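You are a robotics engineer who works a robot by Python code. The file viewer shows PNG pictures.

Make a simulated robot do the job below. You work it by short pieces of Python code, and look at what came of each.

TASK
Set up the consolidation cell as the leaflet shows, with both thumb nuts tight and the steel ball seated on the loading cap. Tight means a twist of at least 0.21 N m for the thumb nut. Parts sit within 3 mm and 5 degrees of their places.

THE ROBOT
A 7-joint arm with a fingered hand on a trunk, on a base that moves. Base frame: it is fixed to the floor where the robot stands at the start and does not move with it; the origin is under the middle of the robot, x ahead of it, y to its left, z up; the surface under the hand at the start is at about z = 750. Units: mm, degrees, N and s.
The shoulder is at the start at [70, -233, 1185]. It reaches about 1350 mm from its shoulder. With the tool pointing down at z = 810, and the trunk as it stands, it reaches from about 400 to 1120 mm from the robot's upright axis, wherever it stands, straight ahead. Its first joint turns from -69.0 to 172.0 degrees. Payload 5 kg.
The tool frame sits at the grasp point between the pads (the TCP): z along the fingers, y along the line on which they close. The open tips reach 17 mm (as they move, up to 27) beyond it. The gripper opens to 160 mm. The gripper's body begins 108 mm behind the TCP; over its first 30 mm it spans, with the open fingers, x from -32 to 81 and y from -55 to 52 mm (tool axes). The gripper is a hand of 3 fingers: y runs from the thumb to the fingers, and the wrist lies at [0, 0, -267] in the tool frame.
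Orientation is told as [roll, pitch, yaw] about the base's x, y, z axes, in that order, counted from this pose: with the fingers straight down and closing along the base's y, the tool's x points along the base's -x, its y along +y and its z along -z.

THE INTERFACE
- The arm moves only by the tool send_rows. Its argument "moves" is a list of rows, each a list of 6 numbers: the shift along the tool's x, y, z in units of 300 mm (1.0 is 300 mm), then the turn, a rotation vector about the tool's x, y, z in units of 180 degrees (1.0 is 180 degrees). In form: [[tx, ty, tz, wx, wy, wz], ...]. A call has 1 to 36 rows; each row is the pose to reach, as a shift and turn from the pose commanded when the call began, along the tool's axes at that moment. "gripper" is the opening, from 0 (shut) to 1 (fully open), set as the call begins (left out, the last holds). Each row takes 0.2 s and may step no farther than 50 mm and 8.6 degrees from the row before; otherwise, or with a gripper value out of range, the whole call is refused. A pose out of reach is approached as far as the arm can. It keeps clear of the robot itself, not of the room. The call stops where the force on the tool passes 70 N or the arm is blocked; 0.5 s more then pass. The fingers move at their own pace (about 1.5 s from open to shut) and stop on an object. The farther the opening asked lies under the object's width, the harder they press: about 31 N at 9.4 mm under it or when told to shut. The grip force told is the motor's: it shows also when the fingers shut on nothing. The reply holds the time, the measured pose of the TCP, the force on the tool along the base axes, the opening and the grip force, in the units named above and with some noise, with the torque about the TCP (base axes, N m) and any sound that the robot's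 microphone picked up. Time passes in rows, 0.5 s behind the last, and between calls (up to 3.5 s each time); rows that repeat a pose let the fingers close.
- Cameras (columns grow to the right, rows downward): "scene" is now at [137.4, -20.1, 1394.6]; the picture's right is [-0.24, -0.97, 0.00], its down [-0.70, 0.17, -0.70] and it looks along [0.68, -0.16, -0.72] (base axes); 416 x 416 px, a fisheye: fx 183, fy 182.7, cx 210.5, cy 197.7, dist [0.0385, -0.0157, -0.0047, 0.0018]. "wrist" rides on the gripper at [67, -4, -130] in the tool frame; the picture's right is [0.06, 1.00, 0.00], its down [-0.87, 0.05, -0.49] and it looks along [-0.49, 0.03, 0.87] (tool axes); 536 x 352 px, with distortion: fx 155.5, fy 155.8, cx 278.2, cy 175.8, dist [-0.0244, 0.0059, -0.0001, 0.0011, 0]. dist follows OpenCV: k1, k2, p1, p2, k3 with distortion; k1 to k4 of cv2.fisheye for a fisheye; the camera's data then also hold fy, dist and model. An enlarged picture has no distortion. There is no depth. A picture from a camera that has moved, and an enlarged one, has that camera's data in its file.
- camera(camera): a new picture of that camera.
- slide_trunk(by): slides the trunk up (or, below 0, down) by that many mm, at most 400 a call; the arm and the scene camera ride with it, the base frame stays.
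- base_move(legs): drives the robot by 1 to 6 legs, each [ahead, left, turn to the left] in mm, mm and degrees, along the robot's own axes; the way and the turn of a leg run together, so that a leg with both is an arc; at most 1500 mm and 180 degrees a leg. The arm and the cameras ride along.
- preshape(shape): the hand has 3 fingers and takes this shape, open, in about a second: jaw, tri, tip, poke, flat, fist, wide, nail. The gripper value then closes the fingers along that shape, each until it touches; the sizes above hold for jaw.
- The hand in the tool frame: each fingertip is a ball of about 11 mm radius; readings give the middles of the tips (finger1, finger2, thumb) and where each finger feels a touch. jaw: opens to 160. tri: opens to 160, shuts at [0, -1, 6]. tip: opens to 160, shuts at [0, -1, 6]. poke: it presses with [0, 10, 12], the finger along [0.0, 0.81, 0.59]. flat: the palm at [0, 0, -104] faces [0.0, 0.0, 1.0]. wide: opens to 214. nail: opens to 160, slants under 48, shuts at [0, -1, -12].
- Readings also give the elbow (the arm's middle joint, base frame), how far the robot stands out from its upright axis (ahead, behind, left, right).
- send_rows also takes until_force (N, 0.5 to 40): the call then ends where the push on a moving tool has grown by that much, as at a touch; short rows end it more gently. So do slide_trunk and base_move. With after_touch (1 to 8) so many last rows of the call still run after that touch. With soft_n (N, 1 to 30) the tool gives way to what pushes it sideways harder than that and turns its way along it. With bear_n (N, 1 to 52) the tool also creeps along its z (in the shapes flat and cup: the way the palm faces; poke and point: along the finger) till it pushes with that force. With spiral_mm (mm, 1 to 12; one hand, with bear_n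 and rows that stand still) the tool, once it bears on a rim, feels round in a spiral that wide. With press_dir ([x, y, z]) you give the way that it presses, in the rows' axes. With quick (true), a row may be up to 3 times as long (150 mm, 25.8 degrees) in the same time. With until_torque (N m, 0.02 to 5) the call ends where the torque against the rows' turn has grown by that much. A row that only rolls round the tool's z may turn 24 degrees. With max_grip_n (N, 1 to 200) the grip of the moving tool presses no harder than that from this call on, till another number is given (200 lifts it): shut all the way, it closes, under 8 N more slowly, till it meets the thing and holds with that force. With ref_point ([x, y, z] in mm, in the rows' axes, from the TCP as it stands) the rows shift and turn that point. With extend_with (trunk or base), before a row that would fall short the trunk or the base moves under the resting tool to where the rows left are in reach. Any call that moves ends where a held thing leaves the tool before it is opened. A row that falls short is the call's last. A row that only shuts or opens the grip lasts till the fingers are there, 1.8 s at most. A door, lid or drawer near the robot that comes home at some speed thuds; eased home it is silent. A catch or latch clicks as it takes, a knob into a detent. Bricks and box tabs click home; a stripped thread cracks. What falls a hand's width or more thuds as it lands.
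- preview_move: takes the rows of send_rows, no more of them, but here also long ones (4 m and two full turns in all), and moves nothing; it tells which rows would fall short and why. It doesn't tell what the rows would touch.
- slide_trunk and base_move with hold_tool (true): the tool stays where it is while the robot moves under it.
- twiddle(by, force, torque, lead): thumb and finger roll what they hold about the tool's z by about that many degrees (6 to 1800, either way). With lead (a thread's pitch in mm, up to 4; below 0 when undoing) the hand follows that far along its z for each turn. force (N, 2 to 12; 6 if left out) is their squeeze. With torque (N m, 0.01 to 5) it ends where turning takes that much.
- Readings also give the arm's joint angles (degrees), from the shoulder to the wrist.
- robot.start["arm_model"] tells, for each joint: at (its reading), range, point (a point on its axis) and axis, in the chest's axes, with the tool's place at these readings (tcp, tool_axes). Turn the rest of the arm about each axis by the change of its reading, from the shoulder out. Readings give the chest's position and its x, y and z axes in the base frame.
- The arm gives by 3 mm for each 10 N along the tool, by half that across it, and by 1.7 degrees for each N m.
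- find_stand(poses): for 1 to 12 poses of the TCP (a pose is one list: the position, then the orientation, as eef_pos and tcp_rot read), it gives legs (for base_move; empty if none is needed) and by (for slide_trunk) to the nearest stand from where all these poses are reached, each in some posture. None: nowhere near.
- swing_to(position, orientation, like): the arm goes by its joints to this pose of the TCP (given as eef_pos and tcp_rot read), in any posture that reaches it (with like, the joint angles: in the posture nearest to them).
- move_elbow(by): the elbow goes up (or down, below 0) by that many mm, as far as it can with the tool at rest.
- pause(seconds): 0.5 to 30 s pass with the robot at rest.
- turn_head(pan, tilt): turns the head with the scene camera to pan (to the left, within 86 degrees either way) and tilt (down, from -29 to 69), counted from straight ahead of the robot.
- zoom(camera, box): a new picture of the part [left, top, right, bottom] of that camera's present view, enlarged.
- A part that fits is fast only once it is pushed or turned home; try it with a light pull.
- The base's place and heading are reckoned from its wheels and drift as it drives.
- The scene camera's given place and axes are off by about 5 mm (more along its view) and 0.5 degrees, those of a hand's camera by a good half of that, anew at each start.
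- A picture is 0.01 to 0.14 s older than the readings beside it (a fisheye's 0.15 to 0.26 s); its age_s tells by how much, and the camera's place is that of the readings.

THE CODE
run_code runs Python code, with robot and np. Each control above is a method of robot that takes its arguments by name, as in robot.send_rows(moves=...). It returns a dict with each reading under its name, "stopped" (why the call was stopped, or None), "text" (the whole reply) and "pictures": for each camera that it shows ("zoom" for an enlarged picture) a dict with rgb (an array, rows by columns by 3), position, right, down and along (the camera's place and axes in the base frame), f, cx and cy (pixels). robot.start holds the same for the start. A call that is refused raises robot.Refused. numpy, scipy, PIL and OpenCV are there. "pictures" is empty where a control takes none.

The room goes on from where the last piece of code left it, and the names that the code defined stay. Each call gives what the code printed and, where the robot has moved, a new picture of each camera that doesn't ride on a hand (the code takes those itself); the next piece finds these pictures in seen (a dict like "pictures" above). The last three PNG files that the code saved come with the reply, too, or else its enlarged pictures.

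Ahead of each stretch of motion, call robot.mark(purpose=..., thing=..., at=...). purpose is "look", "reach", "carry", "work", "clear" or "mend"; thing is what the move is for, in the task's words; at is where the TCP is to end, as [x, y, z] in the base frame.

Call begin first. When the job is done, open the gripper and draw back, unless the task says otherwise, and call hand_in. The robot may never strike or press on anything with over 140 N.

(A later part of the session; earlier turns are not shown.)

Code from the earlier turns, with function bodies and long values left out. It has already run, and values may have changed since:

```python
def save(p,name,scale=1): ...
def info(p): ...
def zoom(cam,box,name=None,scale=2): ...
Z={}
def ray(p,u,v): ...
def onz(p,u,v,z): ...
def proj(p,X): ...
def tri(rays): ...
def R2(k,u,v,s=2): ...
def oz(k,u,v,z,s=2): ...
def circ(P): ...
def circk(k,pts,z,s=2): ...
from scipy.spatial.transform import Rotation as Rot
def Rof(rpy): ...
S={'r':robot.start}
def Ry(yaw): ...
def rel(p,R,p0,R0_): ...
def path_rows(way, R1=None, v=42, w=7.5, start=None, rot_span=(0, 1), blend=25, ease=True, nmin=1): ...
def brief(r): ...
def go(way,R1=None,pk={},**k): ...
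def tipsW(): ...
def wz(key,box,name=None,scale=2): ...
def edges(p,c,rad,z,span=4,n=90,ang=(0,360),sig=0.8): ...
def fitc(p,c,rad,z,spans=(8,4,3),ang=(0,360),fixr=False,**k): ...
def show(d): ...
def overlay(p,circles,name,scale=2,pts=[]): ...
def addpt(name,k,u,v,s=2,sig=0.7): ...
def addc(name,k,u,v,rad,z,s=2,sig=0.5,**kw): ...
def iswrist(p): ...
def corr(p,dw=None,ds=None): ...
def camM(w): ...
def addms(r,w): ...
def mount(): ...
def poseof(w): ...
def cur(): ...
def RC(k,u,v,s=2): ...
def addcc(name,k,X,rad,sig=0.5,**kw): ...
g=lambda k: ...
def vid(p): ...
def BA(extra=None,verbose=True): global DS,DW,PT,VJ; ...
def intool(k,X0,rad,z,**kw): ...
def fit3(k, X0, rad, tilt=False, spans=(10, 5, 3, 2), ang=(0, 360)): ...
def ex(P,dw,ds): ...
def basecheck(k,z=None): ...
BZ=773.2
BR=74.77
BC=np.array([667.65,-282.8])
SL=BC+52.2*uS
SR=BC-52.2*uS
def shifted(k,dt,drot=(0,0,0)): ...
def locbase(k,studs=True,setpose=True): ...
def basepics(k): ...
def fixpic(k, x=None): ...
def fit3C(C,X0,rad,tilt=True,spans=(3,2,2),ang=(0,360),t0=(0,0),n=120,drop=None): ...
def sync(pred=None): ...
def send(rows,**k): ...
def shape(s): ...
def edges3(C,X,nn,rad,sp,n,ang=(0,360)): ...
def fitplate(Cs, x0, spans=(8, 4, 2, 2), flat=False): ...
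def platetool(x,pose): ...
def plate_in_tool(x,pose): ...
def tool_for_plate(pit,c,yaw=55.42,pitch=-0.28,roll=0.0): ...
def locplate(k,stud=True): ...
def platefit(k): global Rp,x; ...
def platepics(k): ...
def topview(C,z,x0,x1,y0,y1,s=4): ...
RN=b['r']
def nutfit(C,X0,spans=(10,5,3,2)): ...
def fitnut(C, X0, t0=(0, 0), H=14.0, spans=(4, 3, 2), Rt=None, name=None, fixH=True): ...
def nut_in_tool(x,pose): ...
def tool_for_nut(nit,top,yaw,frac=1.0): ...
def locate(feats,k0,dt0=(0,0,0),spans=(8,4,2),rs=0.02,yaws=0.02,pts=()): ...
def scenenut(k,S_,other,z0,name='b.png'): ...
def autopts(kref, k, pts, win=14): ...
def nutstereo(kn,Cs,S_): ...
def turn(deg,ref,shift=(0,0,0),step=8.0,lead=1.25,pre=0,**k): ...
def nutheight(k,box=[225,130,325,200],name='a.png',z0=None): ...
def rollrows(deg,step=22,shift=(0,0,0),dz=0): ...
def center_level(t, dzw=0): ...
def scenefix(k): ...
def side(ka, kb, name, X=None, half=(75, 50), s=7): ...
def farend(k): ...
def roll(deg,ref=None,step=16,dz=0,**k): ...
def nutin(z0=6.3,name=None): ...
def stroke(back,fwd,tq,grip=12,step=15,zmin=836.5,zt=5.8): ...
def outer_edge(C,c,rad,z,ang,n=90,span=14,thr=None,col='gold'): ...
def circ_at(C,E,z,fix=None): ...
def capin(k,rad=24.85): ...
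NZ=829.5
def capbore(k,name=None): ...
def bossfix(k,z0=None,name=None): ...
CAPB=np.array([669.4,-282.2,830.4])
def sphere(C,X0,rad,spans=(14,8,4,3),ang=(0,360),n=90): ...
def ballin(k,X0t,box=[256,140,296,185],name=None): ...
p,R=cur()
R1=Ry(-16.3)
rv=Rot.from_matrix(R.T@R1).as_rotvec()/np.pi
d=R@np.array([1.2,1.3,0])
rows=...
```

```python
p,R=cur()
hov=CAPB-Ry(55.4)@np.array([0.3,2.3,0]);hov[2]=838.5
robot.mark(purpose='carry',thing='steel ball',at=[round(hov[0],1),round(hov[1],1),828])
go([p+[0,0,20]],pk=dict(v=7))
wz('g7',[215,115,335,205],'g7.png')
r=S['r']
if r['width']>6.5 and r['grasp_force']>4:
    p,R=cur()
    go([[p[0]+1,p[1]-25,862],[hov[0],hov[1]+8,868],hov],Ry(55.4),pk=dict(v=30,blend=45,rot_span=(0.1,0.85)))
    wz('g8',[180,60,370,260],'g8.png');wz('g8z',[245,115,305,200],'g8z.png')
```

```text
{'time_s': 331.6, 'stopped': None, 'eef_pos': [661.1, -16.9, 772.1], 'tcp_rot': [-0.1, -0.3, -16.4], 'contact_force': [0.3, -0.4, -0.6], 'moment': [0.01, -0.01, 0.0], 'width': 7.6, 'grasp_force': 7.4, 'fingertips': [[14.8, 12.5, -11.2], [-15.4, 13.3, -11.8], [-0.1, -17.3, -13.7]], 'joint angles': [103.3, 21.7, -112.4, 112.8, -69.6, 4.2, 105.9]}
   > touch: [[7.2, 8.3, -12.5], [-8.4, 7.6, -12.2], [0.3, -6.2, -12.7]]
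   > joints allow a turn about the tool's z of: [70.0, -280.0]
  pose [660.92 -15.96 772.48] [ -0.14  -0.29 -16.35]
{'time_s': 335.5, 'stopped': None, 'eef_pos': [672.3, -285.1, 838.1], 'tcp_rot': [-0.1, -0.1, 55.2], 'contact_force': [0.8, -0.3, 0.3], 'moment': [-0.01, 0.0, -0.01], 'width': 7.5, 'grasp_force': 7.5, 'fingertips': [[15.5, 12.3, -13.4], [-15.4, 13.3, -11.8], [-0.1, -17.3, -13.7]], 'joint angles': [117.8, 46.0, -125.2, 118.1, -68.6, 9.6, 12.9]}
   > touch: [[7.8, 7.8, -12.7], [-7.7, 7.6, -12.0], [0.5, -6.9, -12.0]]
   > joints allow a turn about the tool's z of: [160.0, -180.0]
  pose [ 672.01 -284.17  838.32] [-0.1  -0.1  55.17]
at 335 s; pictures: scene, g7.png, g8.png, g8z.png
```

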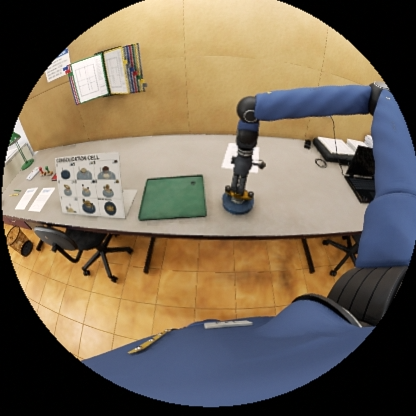

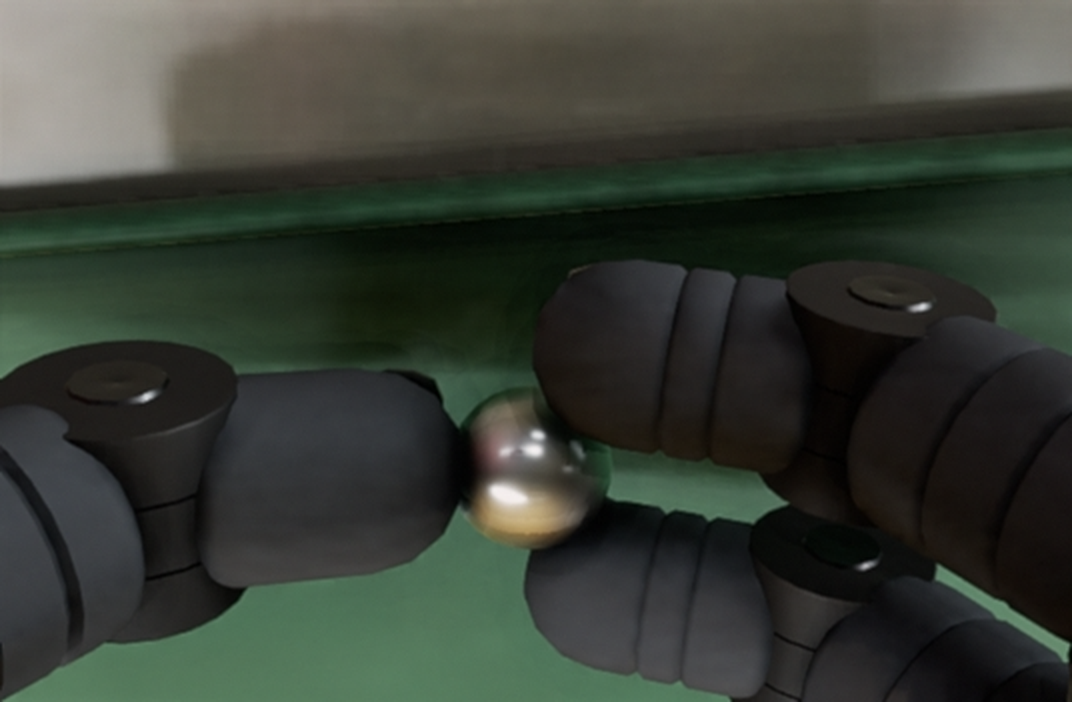

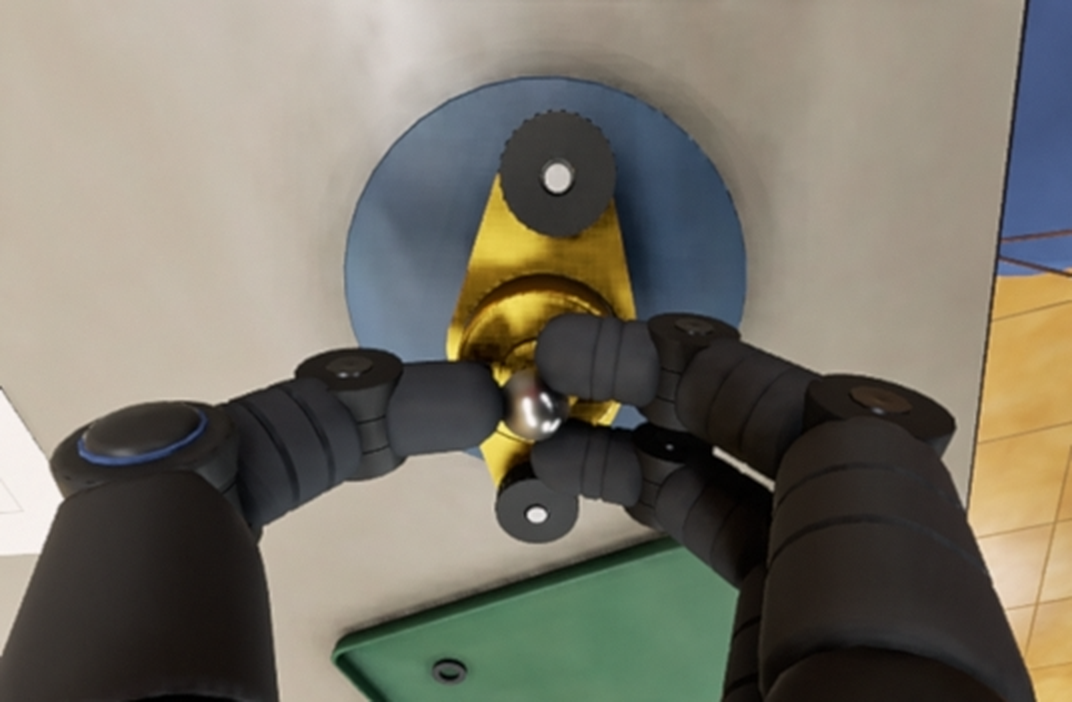

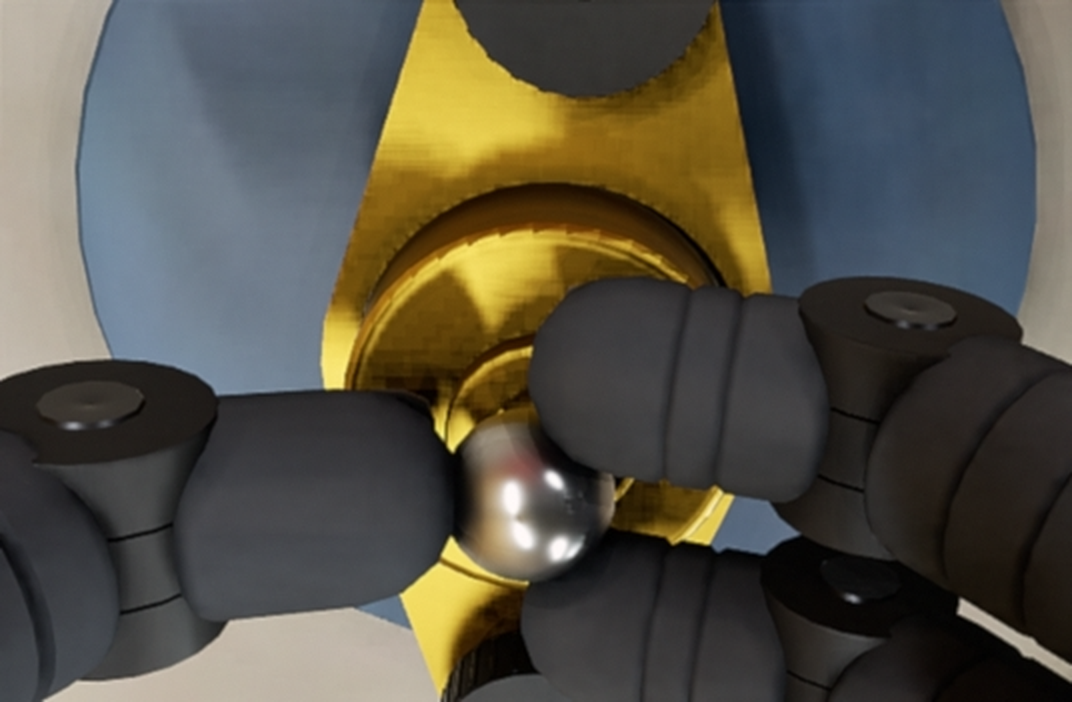

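```python
def cellfix(k):
    feats=[(k,np.array(BC),BR,BZ,60,1.0,(150,300)),(k+'z',np.array(BC),BR,BZ,40,1.0,(150,190)),(k+'z',np.array(BC),BR,BZ,30,1.0,(280,305)),(k,np.array(SR[:2]),RN,NZ,40,1.0,(0,360))]
    return locate(feats,k+'z',spans=(8,4,2))
pL,RL=cellfix('g8');Cz=fixpic('g8z')
X0=onz(Cz,534/2,499/2,pL[2]+11)
O,d,al,m,E=sphere(Cz,X0,9.5,spans=(6,4,3))
print('size depth',RL.T@(O+d*9.47/np.sin(al)-pL),m)
for zt in (-9.5,-11,-12.5):
    X=O+d*((pL[2]-zt-O[2])/d[2]);print(zt,X,RL.T@(X-pL),CAPB[:2]-X[:2])
overlay(Cz,[(CAPB[:2],11.85,CAPB[2]),(CAPB[:2],6.65,CAPB[2]),(CAPB[:2],24.85,CAPB[2]-5)],'o.png',pts=[X0])
# the boss's place from the free view taken earlier with the scene camera
Cs=scenefix('h40');print(show(fitc(Cs,CAPB[:2],11.85,830.4,spans=(4,3,2),n=60)),show(fitc(Cs,CAPB[:2],6.65,830.4,spans=(4,3,2),n=60)))
```

```text
locate dt [-0.15 -0.61 -1.25] drot [ 0. -0.  0.] TCP [ 672.12 -284.75  837.11] [-0.11 -0.11 55.13] [(60, 0.01, 0.06), (31, 0.01, 0.06), (9, -0.14, 0.14), (36, 0.07, 0.1)] []
size depth [-0.21  1.92 -8.6 ] 0.12330232824775901
-9.5 [ 670.36 -283.9   846.61] [ 0.29  1.91 -9.5 ] [-0.96  1.7 ]
-11 [ 669.89 -284.59  848.11] [  1.13   1.9  -11.01] [-0.49  2.39]
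-12.5 [ 669.41 -285.29  849.61] [  1.97   1.88 -12.51] [-0.01  3.09]
{'c': array([ 670.43, -283.25]), 'r': 11.83, 'z': 830.4, 'med': 0.132, 'n': 60} {'c': array([ 670.72, -283.39]), 'r': 6.38, 'z': 830.4, 'med': 0.078, 'n': 60}
at 335 s; pictures: o.png
```

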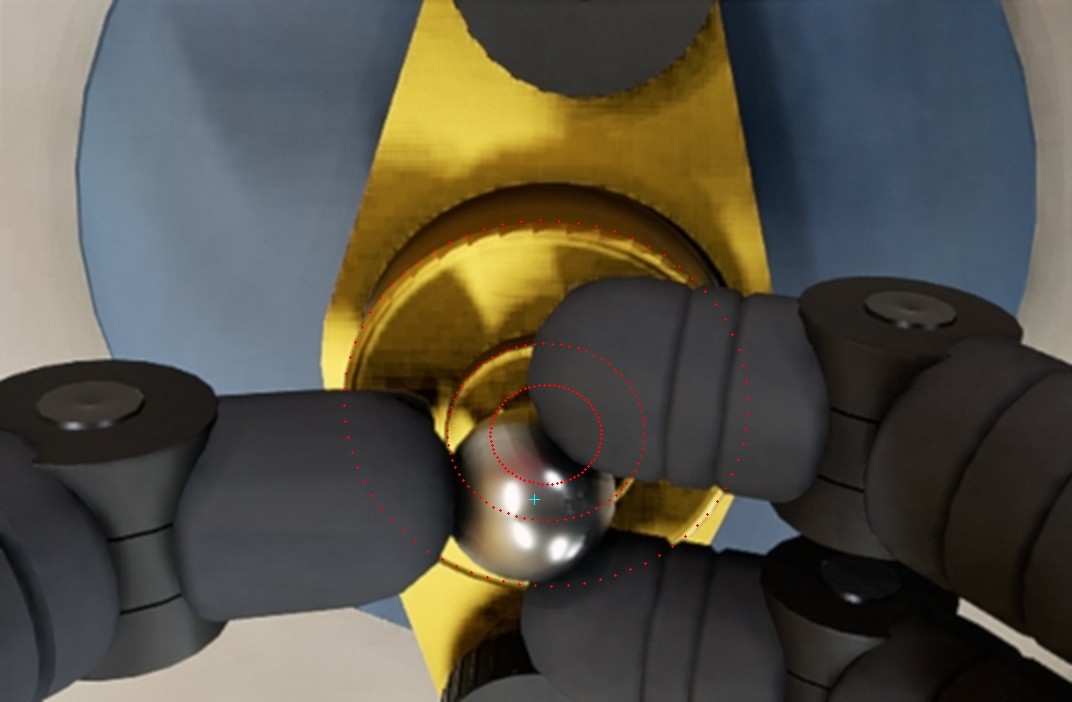

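```python
p,R=cur()
d=np.array([-1.0,1.3,0])
robot.mark(purpose='carry',thing='steel ball',at=[671.0,-283.0,829])
rows=[list(R.T@(d*f+[0,0,-z])/300)+[0,0,0] for f,z in [(0.6,1.5),(1,3.5),(1,5),(1,6),(1,7),(1,7.8),(1,8.6),(1,9.4),(1,10.2),(1,11),(1,11.8),(1,12.6),(1,13.4)]]
send(rows,until_force=2)
wz('g9',[180,60,370,260]);wz('g9z',[245,115,305,200])
pL,RL=cellfix('g9');Cz=fixpic('g9z')
X0=onz(Cz,534/2,499/2,pL[2]+9)
O,d,al,m,E=sphere(Cz,X0,9.5,spans=(6,4,3))
X=O+d*((pL[2]+9-O[2])/d[2]);print(X,RL.T@(X-pL),CAPB[:2]-X[:2])
overlay(Cz,[(CAPB[:2],11.85,CAPB[2]),(CAPB[:2],6.65,CAPB[2])],'o.png',pts=[X])
zz=zoom('scene',[224,182,250,208],'sc.png')
```

```text
{'time_s': 337.1, 'stopped': "stopped in row 6: the force on the tool changed by as much as was asked; the commanded pose now lies on the row's line, as far along as the tool got", 'eef_pos': [671.4, -283.2, 832.5], 'tcp_rot': [-0.1, -0.1, 55.2], 'contact_force': [0.1, -0.4, 0.8], 'moment': [0.03, -0.03, 0.0], 'width': 7.5, 'grasp_force': 6.6, 'fingertips': [[15.5, 12.3, -13.4], [-15.4, 13.3, -11.8], [-0.1, -17.3, -13.7]], 'joint angles': [117.6, 45.7, -125.8, 118.1, -67.9, 9.3, 13.1]}
   > touch: [[7.4, 7.3, -12.2], [-7.8, 6.7, -9.5], [-1.2, -7.7, -11.4]]
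   > joints allow a turn about the tool's z of: [160.0, -180.0]
   > stopped in row 6: the force on the tool changed by as much as was asked; the commanded pose now lies on the row's line, as far along as the tool got
  pose [ 671.48 -282.85  831.97] [-0.13 -0.09 55.2 ]
 locate dt [ 0.37 -0.48  0.2 ] drot [ 0.   -0.01 -0.  ] TCP [ 671.96 -282.99  831.65] [-0.16 -0.09 55.19] [(60, 0.01, 0.07), (30, 0.01, 0.06), (8, -0.15, 0.15), (40, 0.02, 0.11)] []
[ 670.37 -281.89  840.65] [-0.01  1.91 -9.01] [-0.97 -0.31]
at 337 s; pictures: scene, o.png, sc.png
```

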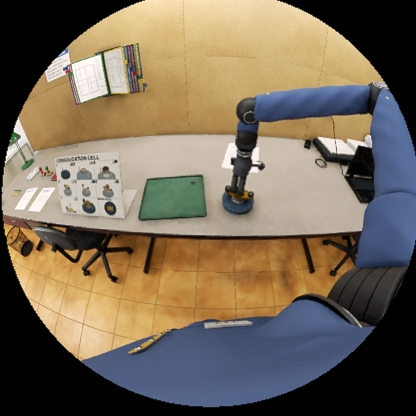

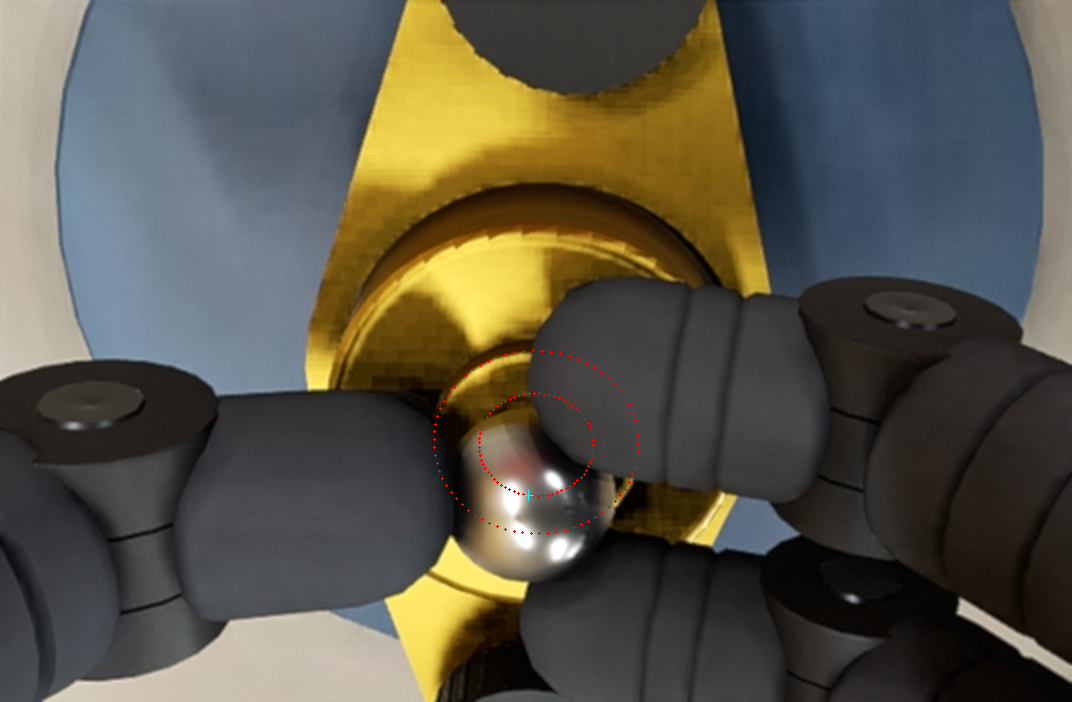

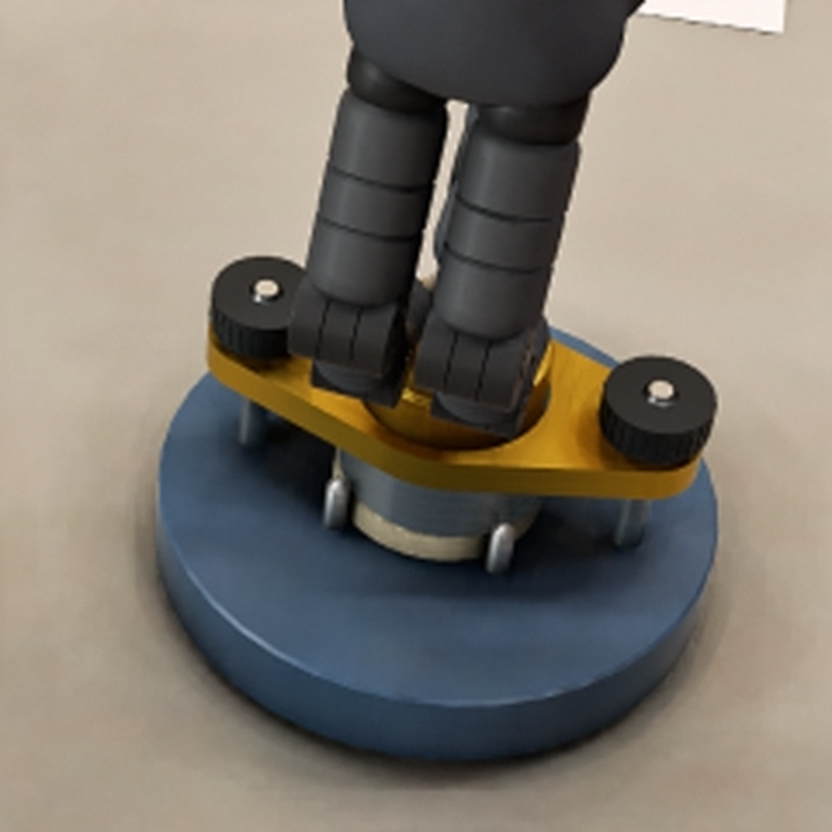

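```python
robot.mark(purpose='clear',thing='steel ball',at=cur()[0].round(1).tolist())
send([[0]*6]*2,gripper=0.17)
wz('g10',[180,60,370,260]);wz('g10z',[245,115,305,200],'g10z.png')
```

```text
{'time_s': 338.4, 'stopped': None, 'eef_pos': [671.4, -283.3, 832.3], 'tcp_rot': [-0.1, -0.1, 55.2], 'contact_force': [-0.1, -0.1, -0.9], 'moment': [0.0, 0.03, -0.01], 'width': 28.0, 'grasp_force': 0.1, 'fingertips': [[15.6, 25.2, -12.3], [-14.8, 25.1, -11.2], [0.8, -25.6, -13.4]], 'joint angles': [117.6, 45.7, -125.8, 118.1, -67.9, 9.2, 13.1]}
   > mean force: [0.02, 0.07, 0.48]
   > joints allow a turn about the tool's z of: [160.0, -180.0]
  pose [ 671.48 -282.93  831.84] [-0.12 -0.09 55.2 ]
at 338 s; pictures: scene, g10z.png
```

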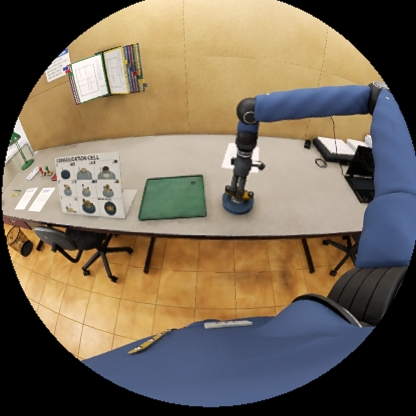

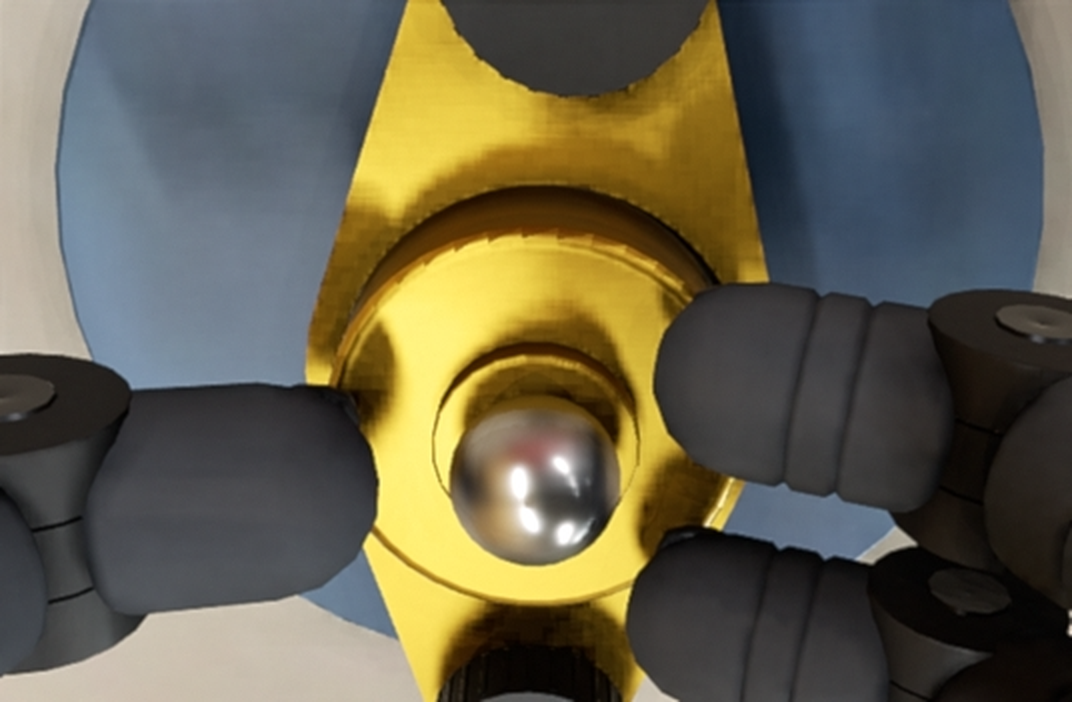

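```python
p,R=cur()
robot.mark(purpose='clear',thing='steel ball',at=[640,-250,980])
go([p+[0,0,48]],pk=dict(v=14),gripper=0.28)
wz('g11',[180,60,370,260]);wz('g11z',[245,100,305,185],'g11z.png')
go([[p[0]-4,p[1]+4,930],[640,-250,980]],pk=dict(v=30),gripper=1.0)
Z['h41']=zoom('scene',[216,178,258,222]);zz=zoom('scene',[224,182,250,208],'sc.png')
zz=zoom('scene',[52,148,142,222],'leaf.png')
```

```text
{'time_s': 339.8, 'stopped': None, 'eef_pos': [672.1, -282.0, 880.9], 'tcp_rot': [-0.1, -0.1, 55.2], 'contact_force': [-0.4, -0.6, -0.2], 'moment': [0.0, 0.01, 0.04], 'width': 46.7, 'grasp_force': 0.1, 'fingertips': [[15.0, 33.1, -12.2], [-14.5, 33.2, -10.7], [-0.5, -35.3, -13.4]], 'joint angles': [121.0, 46.3, -123.6, 118.5, -71.2, 13.1, 13.1]}
   > joints allow a turn about the tool's z of: [160.0, -180.0]
  pose [ 671.83 -282.06  880.64] [-0.11 -0.14 55.15]
{'time_s': 341.2, 'stopped': None, 'eef_pos': [639.5, -252.6, 979.8], 'tcp_rot': [0.1, -0.1, 55.1], 'contact_force': [0.6, -0.9, 1.0], 'moment': [-0.02, 0.02, 0.0], 'width': 158.8, 'grasp_force': 0.0, 'fingertips': [[15.2, 91.4, 6.0], [-14.9, 89.8, 5.4], [-0.2, -92.1, 3.6]], 'joint angles': [130.0, 44.6, -121.4, 122.3, -73.9, 22.1, 18.0]}
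   > joints allow a turn about the tool's z of: [150.0, -190.0]
  pose [ 640.   -251.2   979.55] [ 0.06 -0.13 55.12]
at 341 s; pictures: scene, g11z.png, sc.png, leaf.png
```

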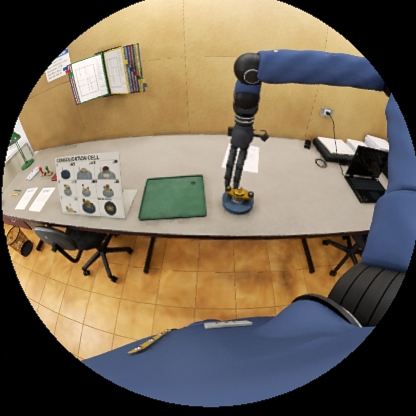

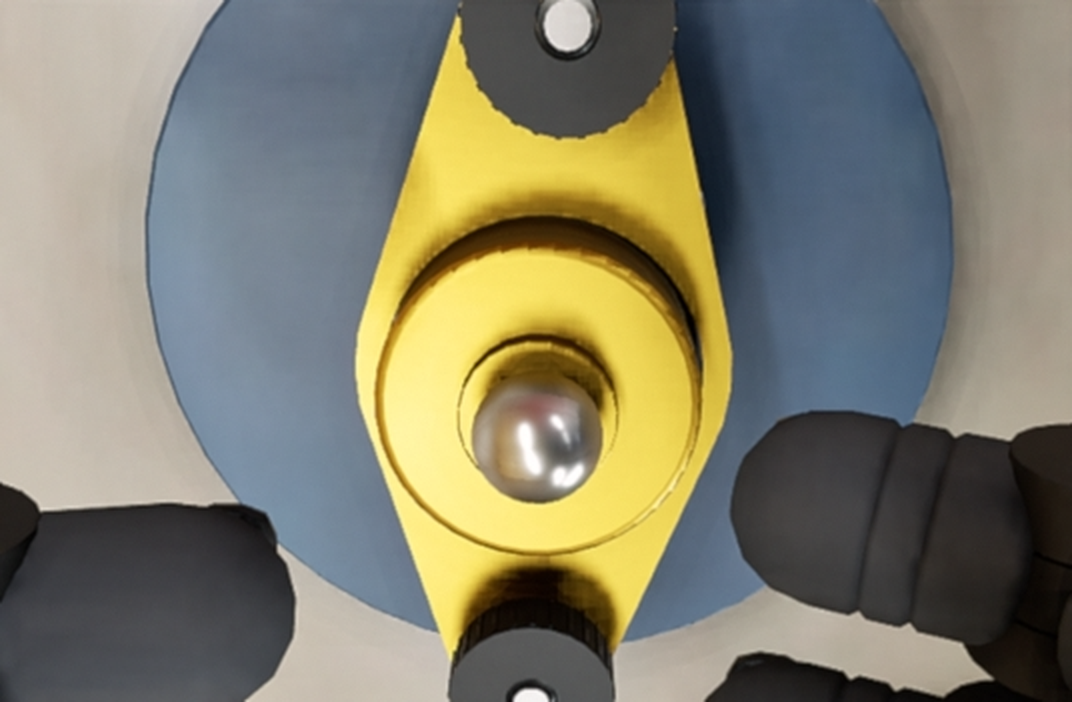

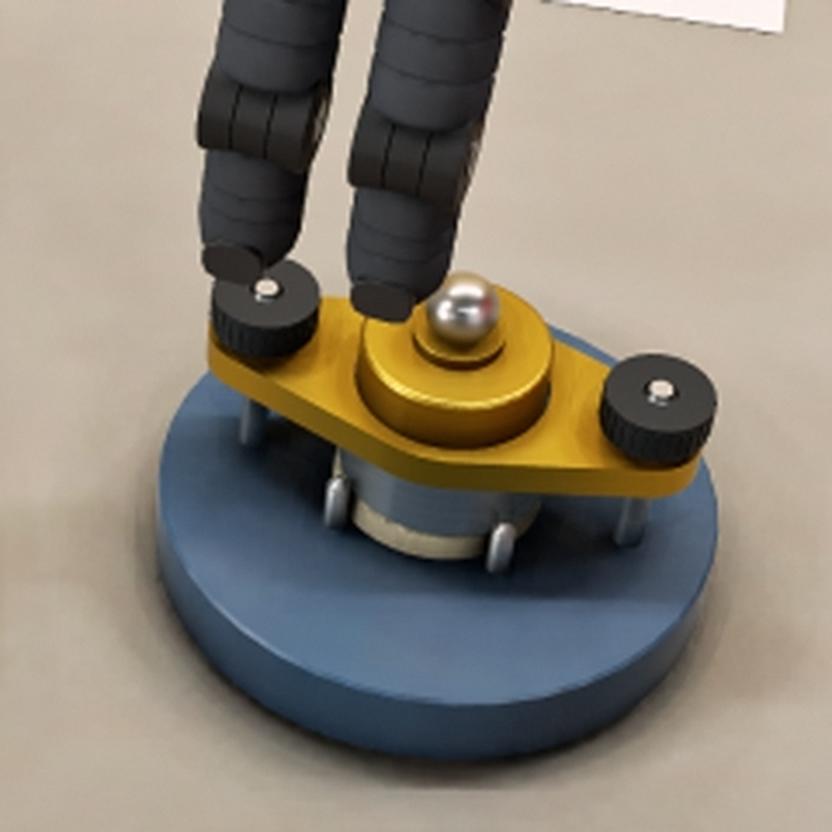

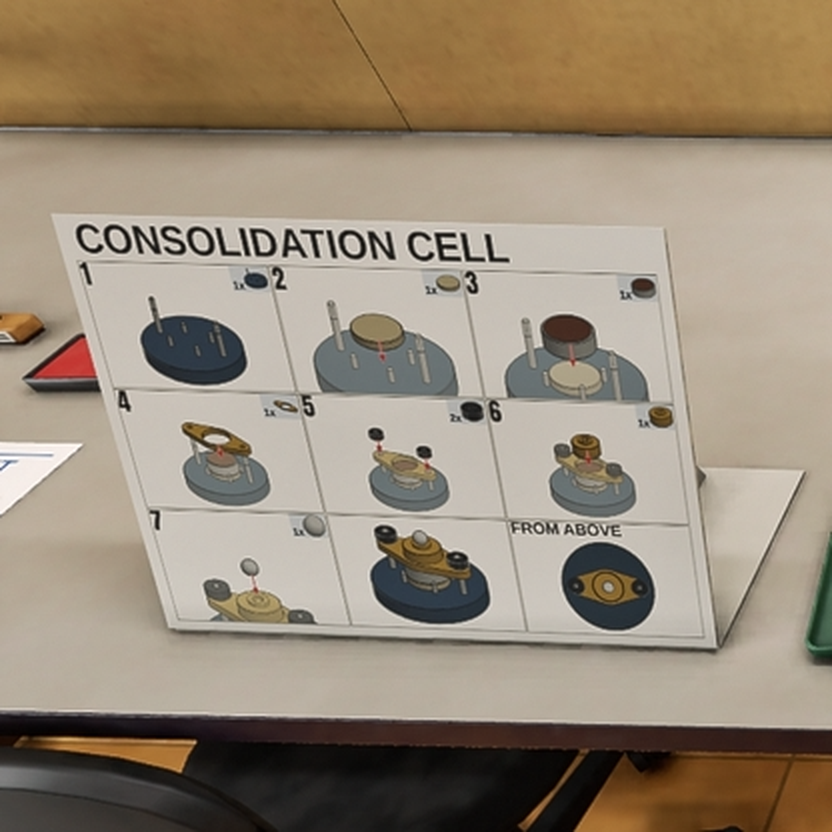

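```python
feats=[('g11',np.array(BC),BR,BZ,90,1.0,(110,360)),('g11z',np.array(BC),BR,BZ,40,1.0,(110,190)),('g11z',np.array(BC),BR,BZ,30,1.0,(280,340)),('g11',np.array(SR[:2]),RN,NZ,40,1.0,(0,360))]
pL,RL=locate(feats,'g11z',spans=(8,4,2));Cz=fixpic('g11z')
xb,_=fit3C(Cz,CAPB,11.85,tilt=False,spans=(4,3,2),ang=(150,320))
print('boss off base axis',xb[:2]-BC)
O,d,al,m,E=sphere(Cz,np.r_[CAPB[:2],837.2],9.5,spans=(6,4,3))
Cs=scenefix('h41');O2,d2,al2,m2,E2=sphere(Cs,np.r_[CAPB[:2],837.2],9.5,spans=(5,3,2))
t=np.linalg.lstsq(np.c_[d,-d2],O2-O,rcond=None)[0];print('ball, two cameras',O+d*t[0],O2+d2*t[1])
X=O+d*((837.2-O[2])/d[2]);print('ball at seat height',X,'off boss',X[:2]-xb[:2],'off base axis',X[:2]-BC)
for nm,c in (('L',SL),('R',SR)): print(nm,show(fitc(fixpic('g11'),c[:2],RN,NZ,spans=(4,3,2),n=60)))
wz('g12',[225,75,325,175],'g12.png')
zz=zoom('scene',[130,165,265,228],'all.png')
```

```text
locate dt [-0.25 -1.24 -1.13] drot [-0.   -0.01 -0.01] TCP [ 671.69 -282.51  880.05] [-0.13 -0.19 55.1 ] [(84, 0.07, 0.12), (35, -0.04, 0.08), (25, -0.2, 0.2), (40, 0.03, 0.1)] []
  centre [ 670.43 -280.92  825.06] normal tilt xy [0. 0.] med 0.064 120
boss off base axis [2.78 1.88]
ball, two cameras [ 669.89 -281.65  835.78] [ 669.08 -282.42  835.36]
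ball at seat height [ 669.58 -282.11  837.2 ] off boss [-0.85 -1.18] off base axis [1.93 0.69]
L {'c': array([ 696.74, -240.82]), 'r': 13.88, 'z': 829.5, 'med': 0.063, 'n': 56}
R {'c': array([ 638.07, -325.8 ]), 'r': 13.86, 'z': 829.5, 'med': 0.078, 'n': 59}
at 341 s; pictures: g12.png, all.png
```

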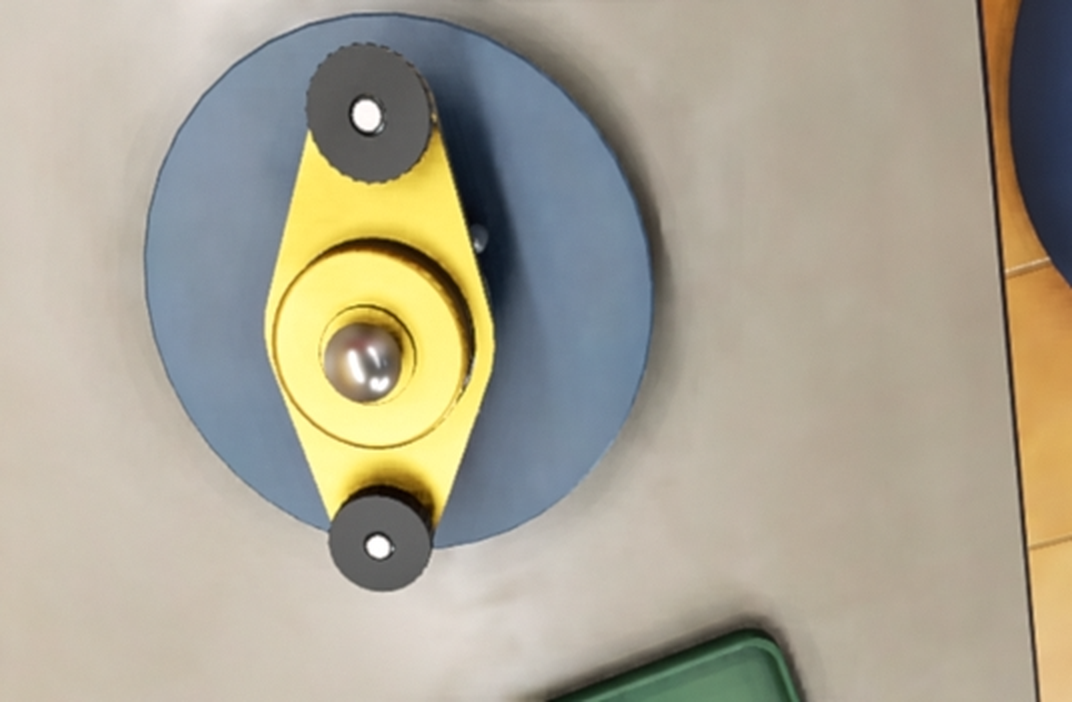

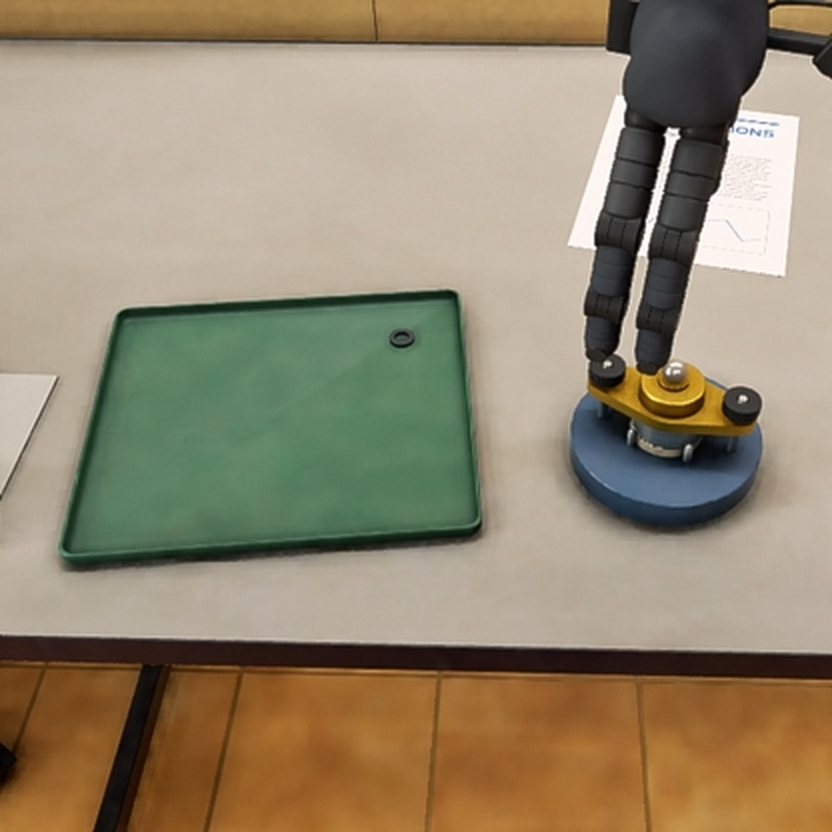

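```python
wz('g12z',[243,103,279,135])
feats=[('g12',np.array(BC),BR,BZ,120,1.0,(80,400)),('g12',np.array(SR[:2]),RN,NZ,40,1.0,(0,360)),('g12',np.array(SL[:2]),RN,NZ,30,1.0,(-40,150))]
pL,RL=locate(feats,'g12z',spans=(8,4,2));Cz=fixpic('g12z')
for zt in (824.4,825.4,826.4):
    dc=fitc(Cz,CAPB[:2],24.8,zt,spans=(6,3,2),n=120,ang=(-50,160),fixr=True);print(show(dc),'off base axis',dc['c']-BC)
dbs=fitc(Cz,CAPB[:2],11.85,830.4,spans=(4,3,2),n=60,ang=(130,330),fixr=True);print('boss',show(dbs),dbs['c']-BC)
O3,d3,al3,m3,E3=sphere(Cz,np.r_[CAPB[:2],837.2],9.5,spans=(6,4,3));X=O3+d3*((837-O3[2])/d3[2]);print('ball',X,X[:2]-dbs['c'],X[:2]-BC)
overlay(Cz,[(dc['c'],24.8,826.4),(dbs['c'],11.85,830.4)],'o.png',pts=[X])
```

```text
locate dt [-1.24 -0.78  0.8 ] drot [0.01 0.06 0.01] TCP [ 639.11 -251.76  979.62] [ 0.08 -0.13 55.14] [(117, 0.02, 0.16), (35, 0.13, 0.23), (29, -0.34, 0.39)] []
{'c': array([ 669.87, -282.15]), 'r': 24.8, 'z': 824.4, 'med': 0.027, 'n': 54} off base axis [2.22 0.65]
{'c': array([ 669.53, -282.26]), 'r': 24.8, 'z': 825.4, 'med': 0.026, 'n': 57} off base axis [1.88 0.54]
{'c': array([ 669.2, -282.3]), 'r': 24.8, 'z': 826.4, 'med': 0.025, 'n': 60} off base axis [1.55 0.5 ]
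boss {'c': array([ 669.3 , -282.21]), 'r': 11.85, 'z': 830.4, 'med': 0.058, 'n': 60} [1.65 0.59]
ball [ 669.54 -282.23  837.  ] [ 0.23 -0.02] [1.89 0.57]
at 341 s; pictures: o.png
```

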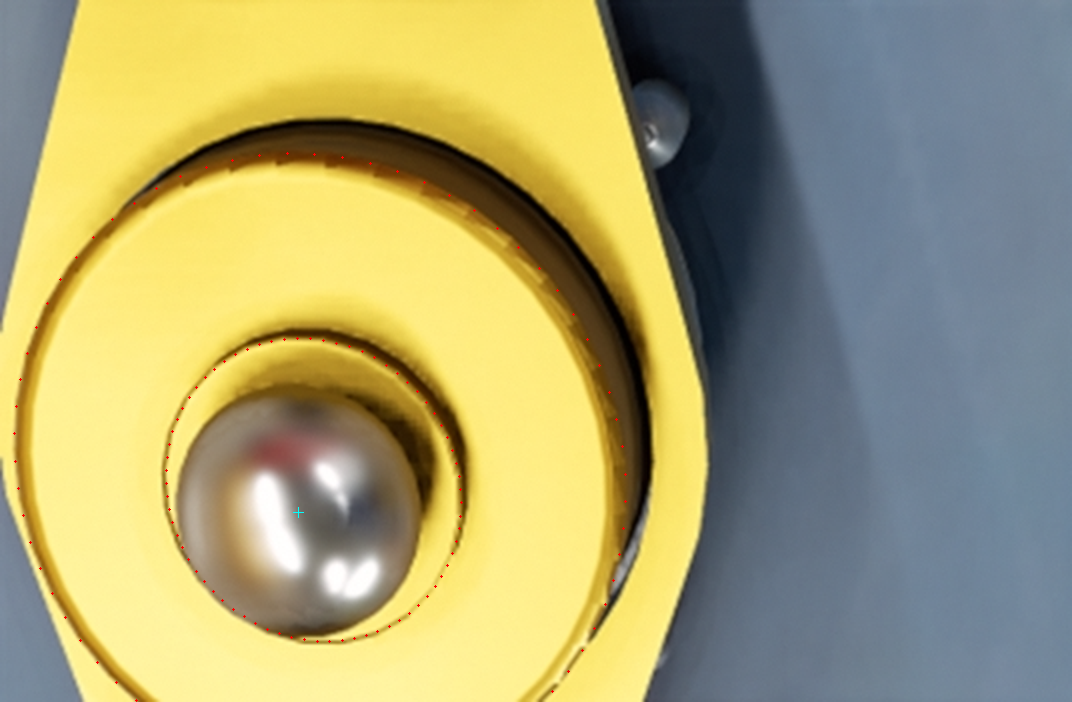

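Request:
hand_in()

```text
Handed in.
```

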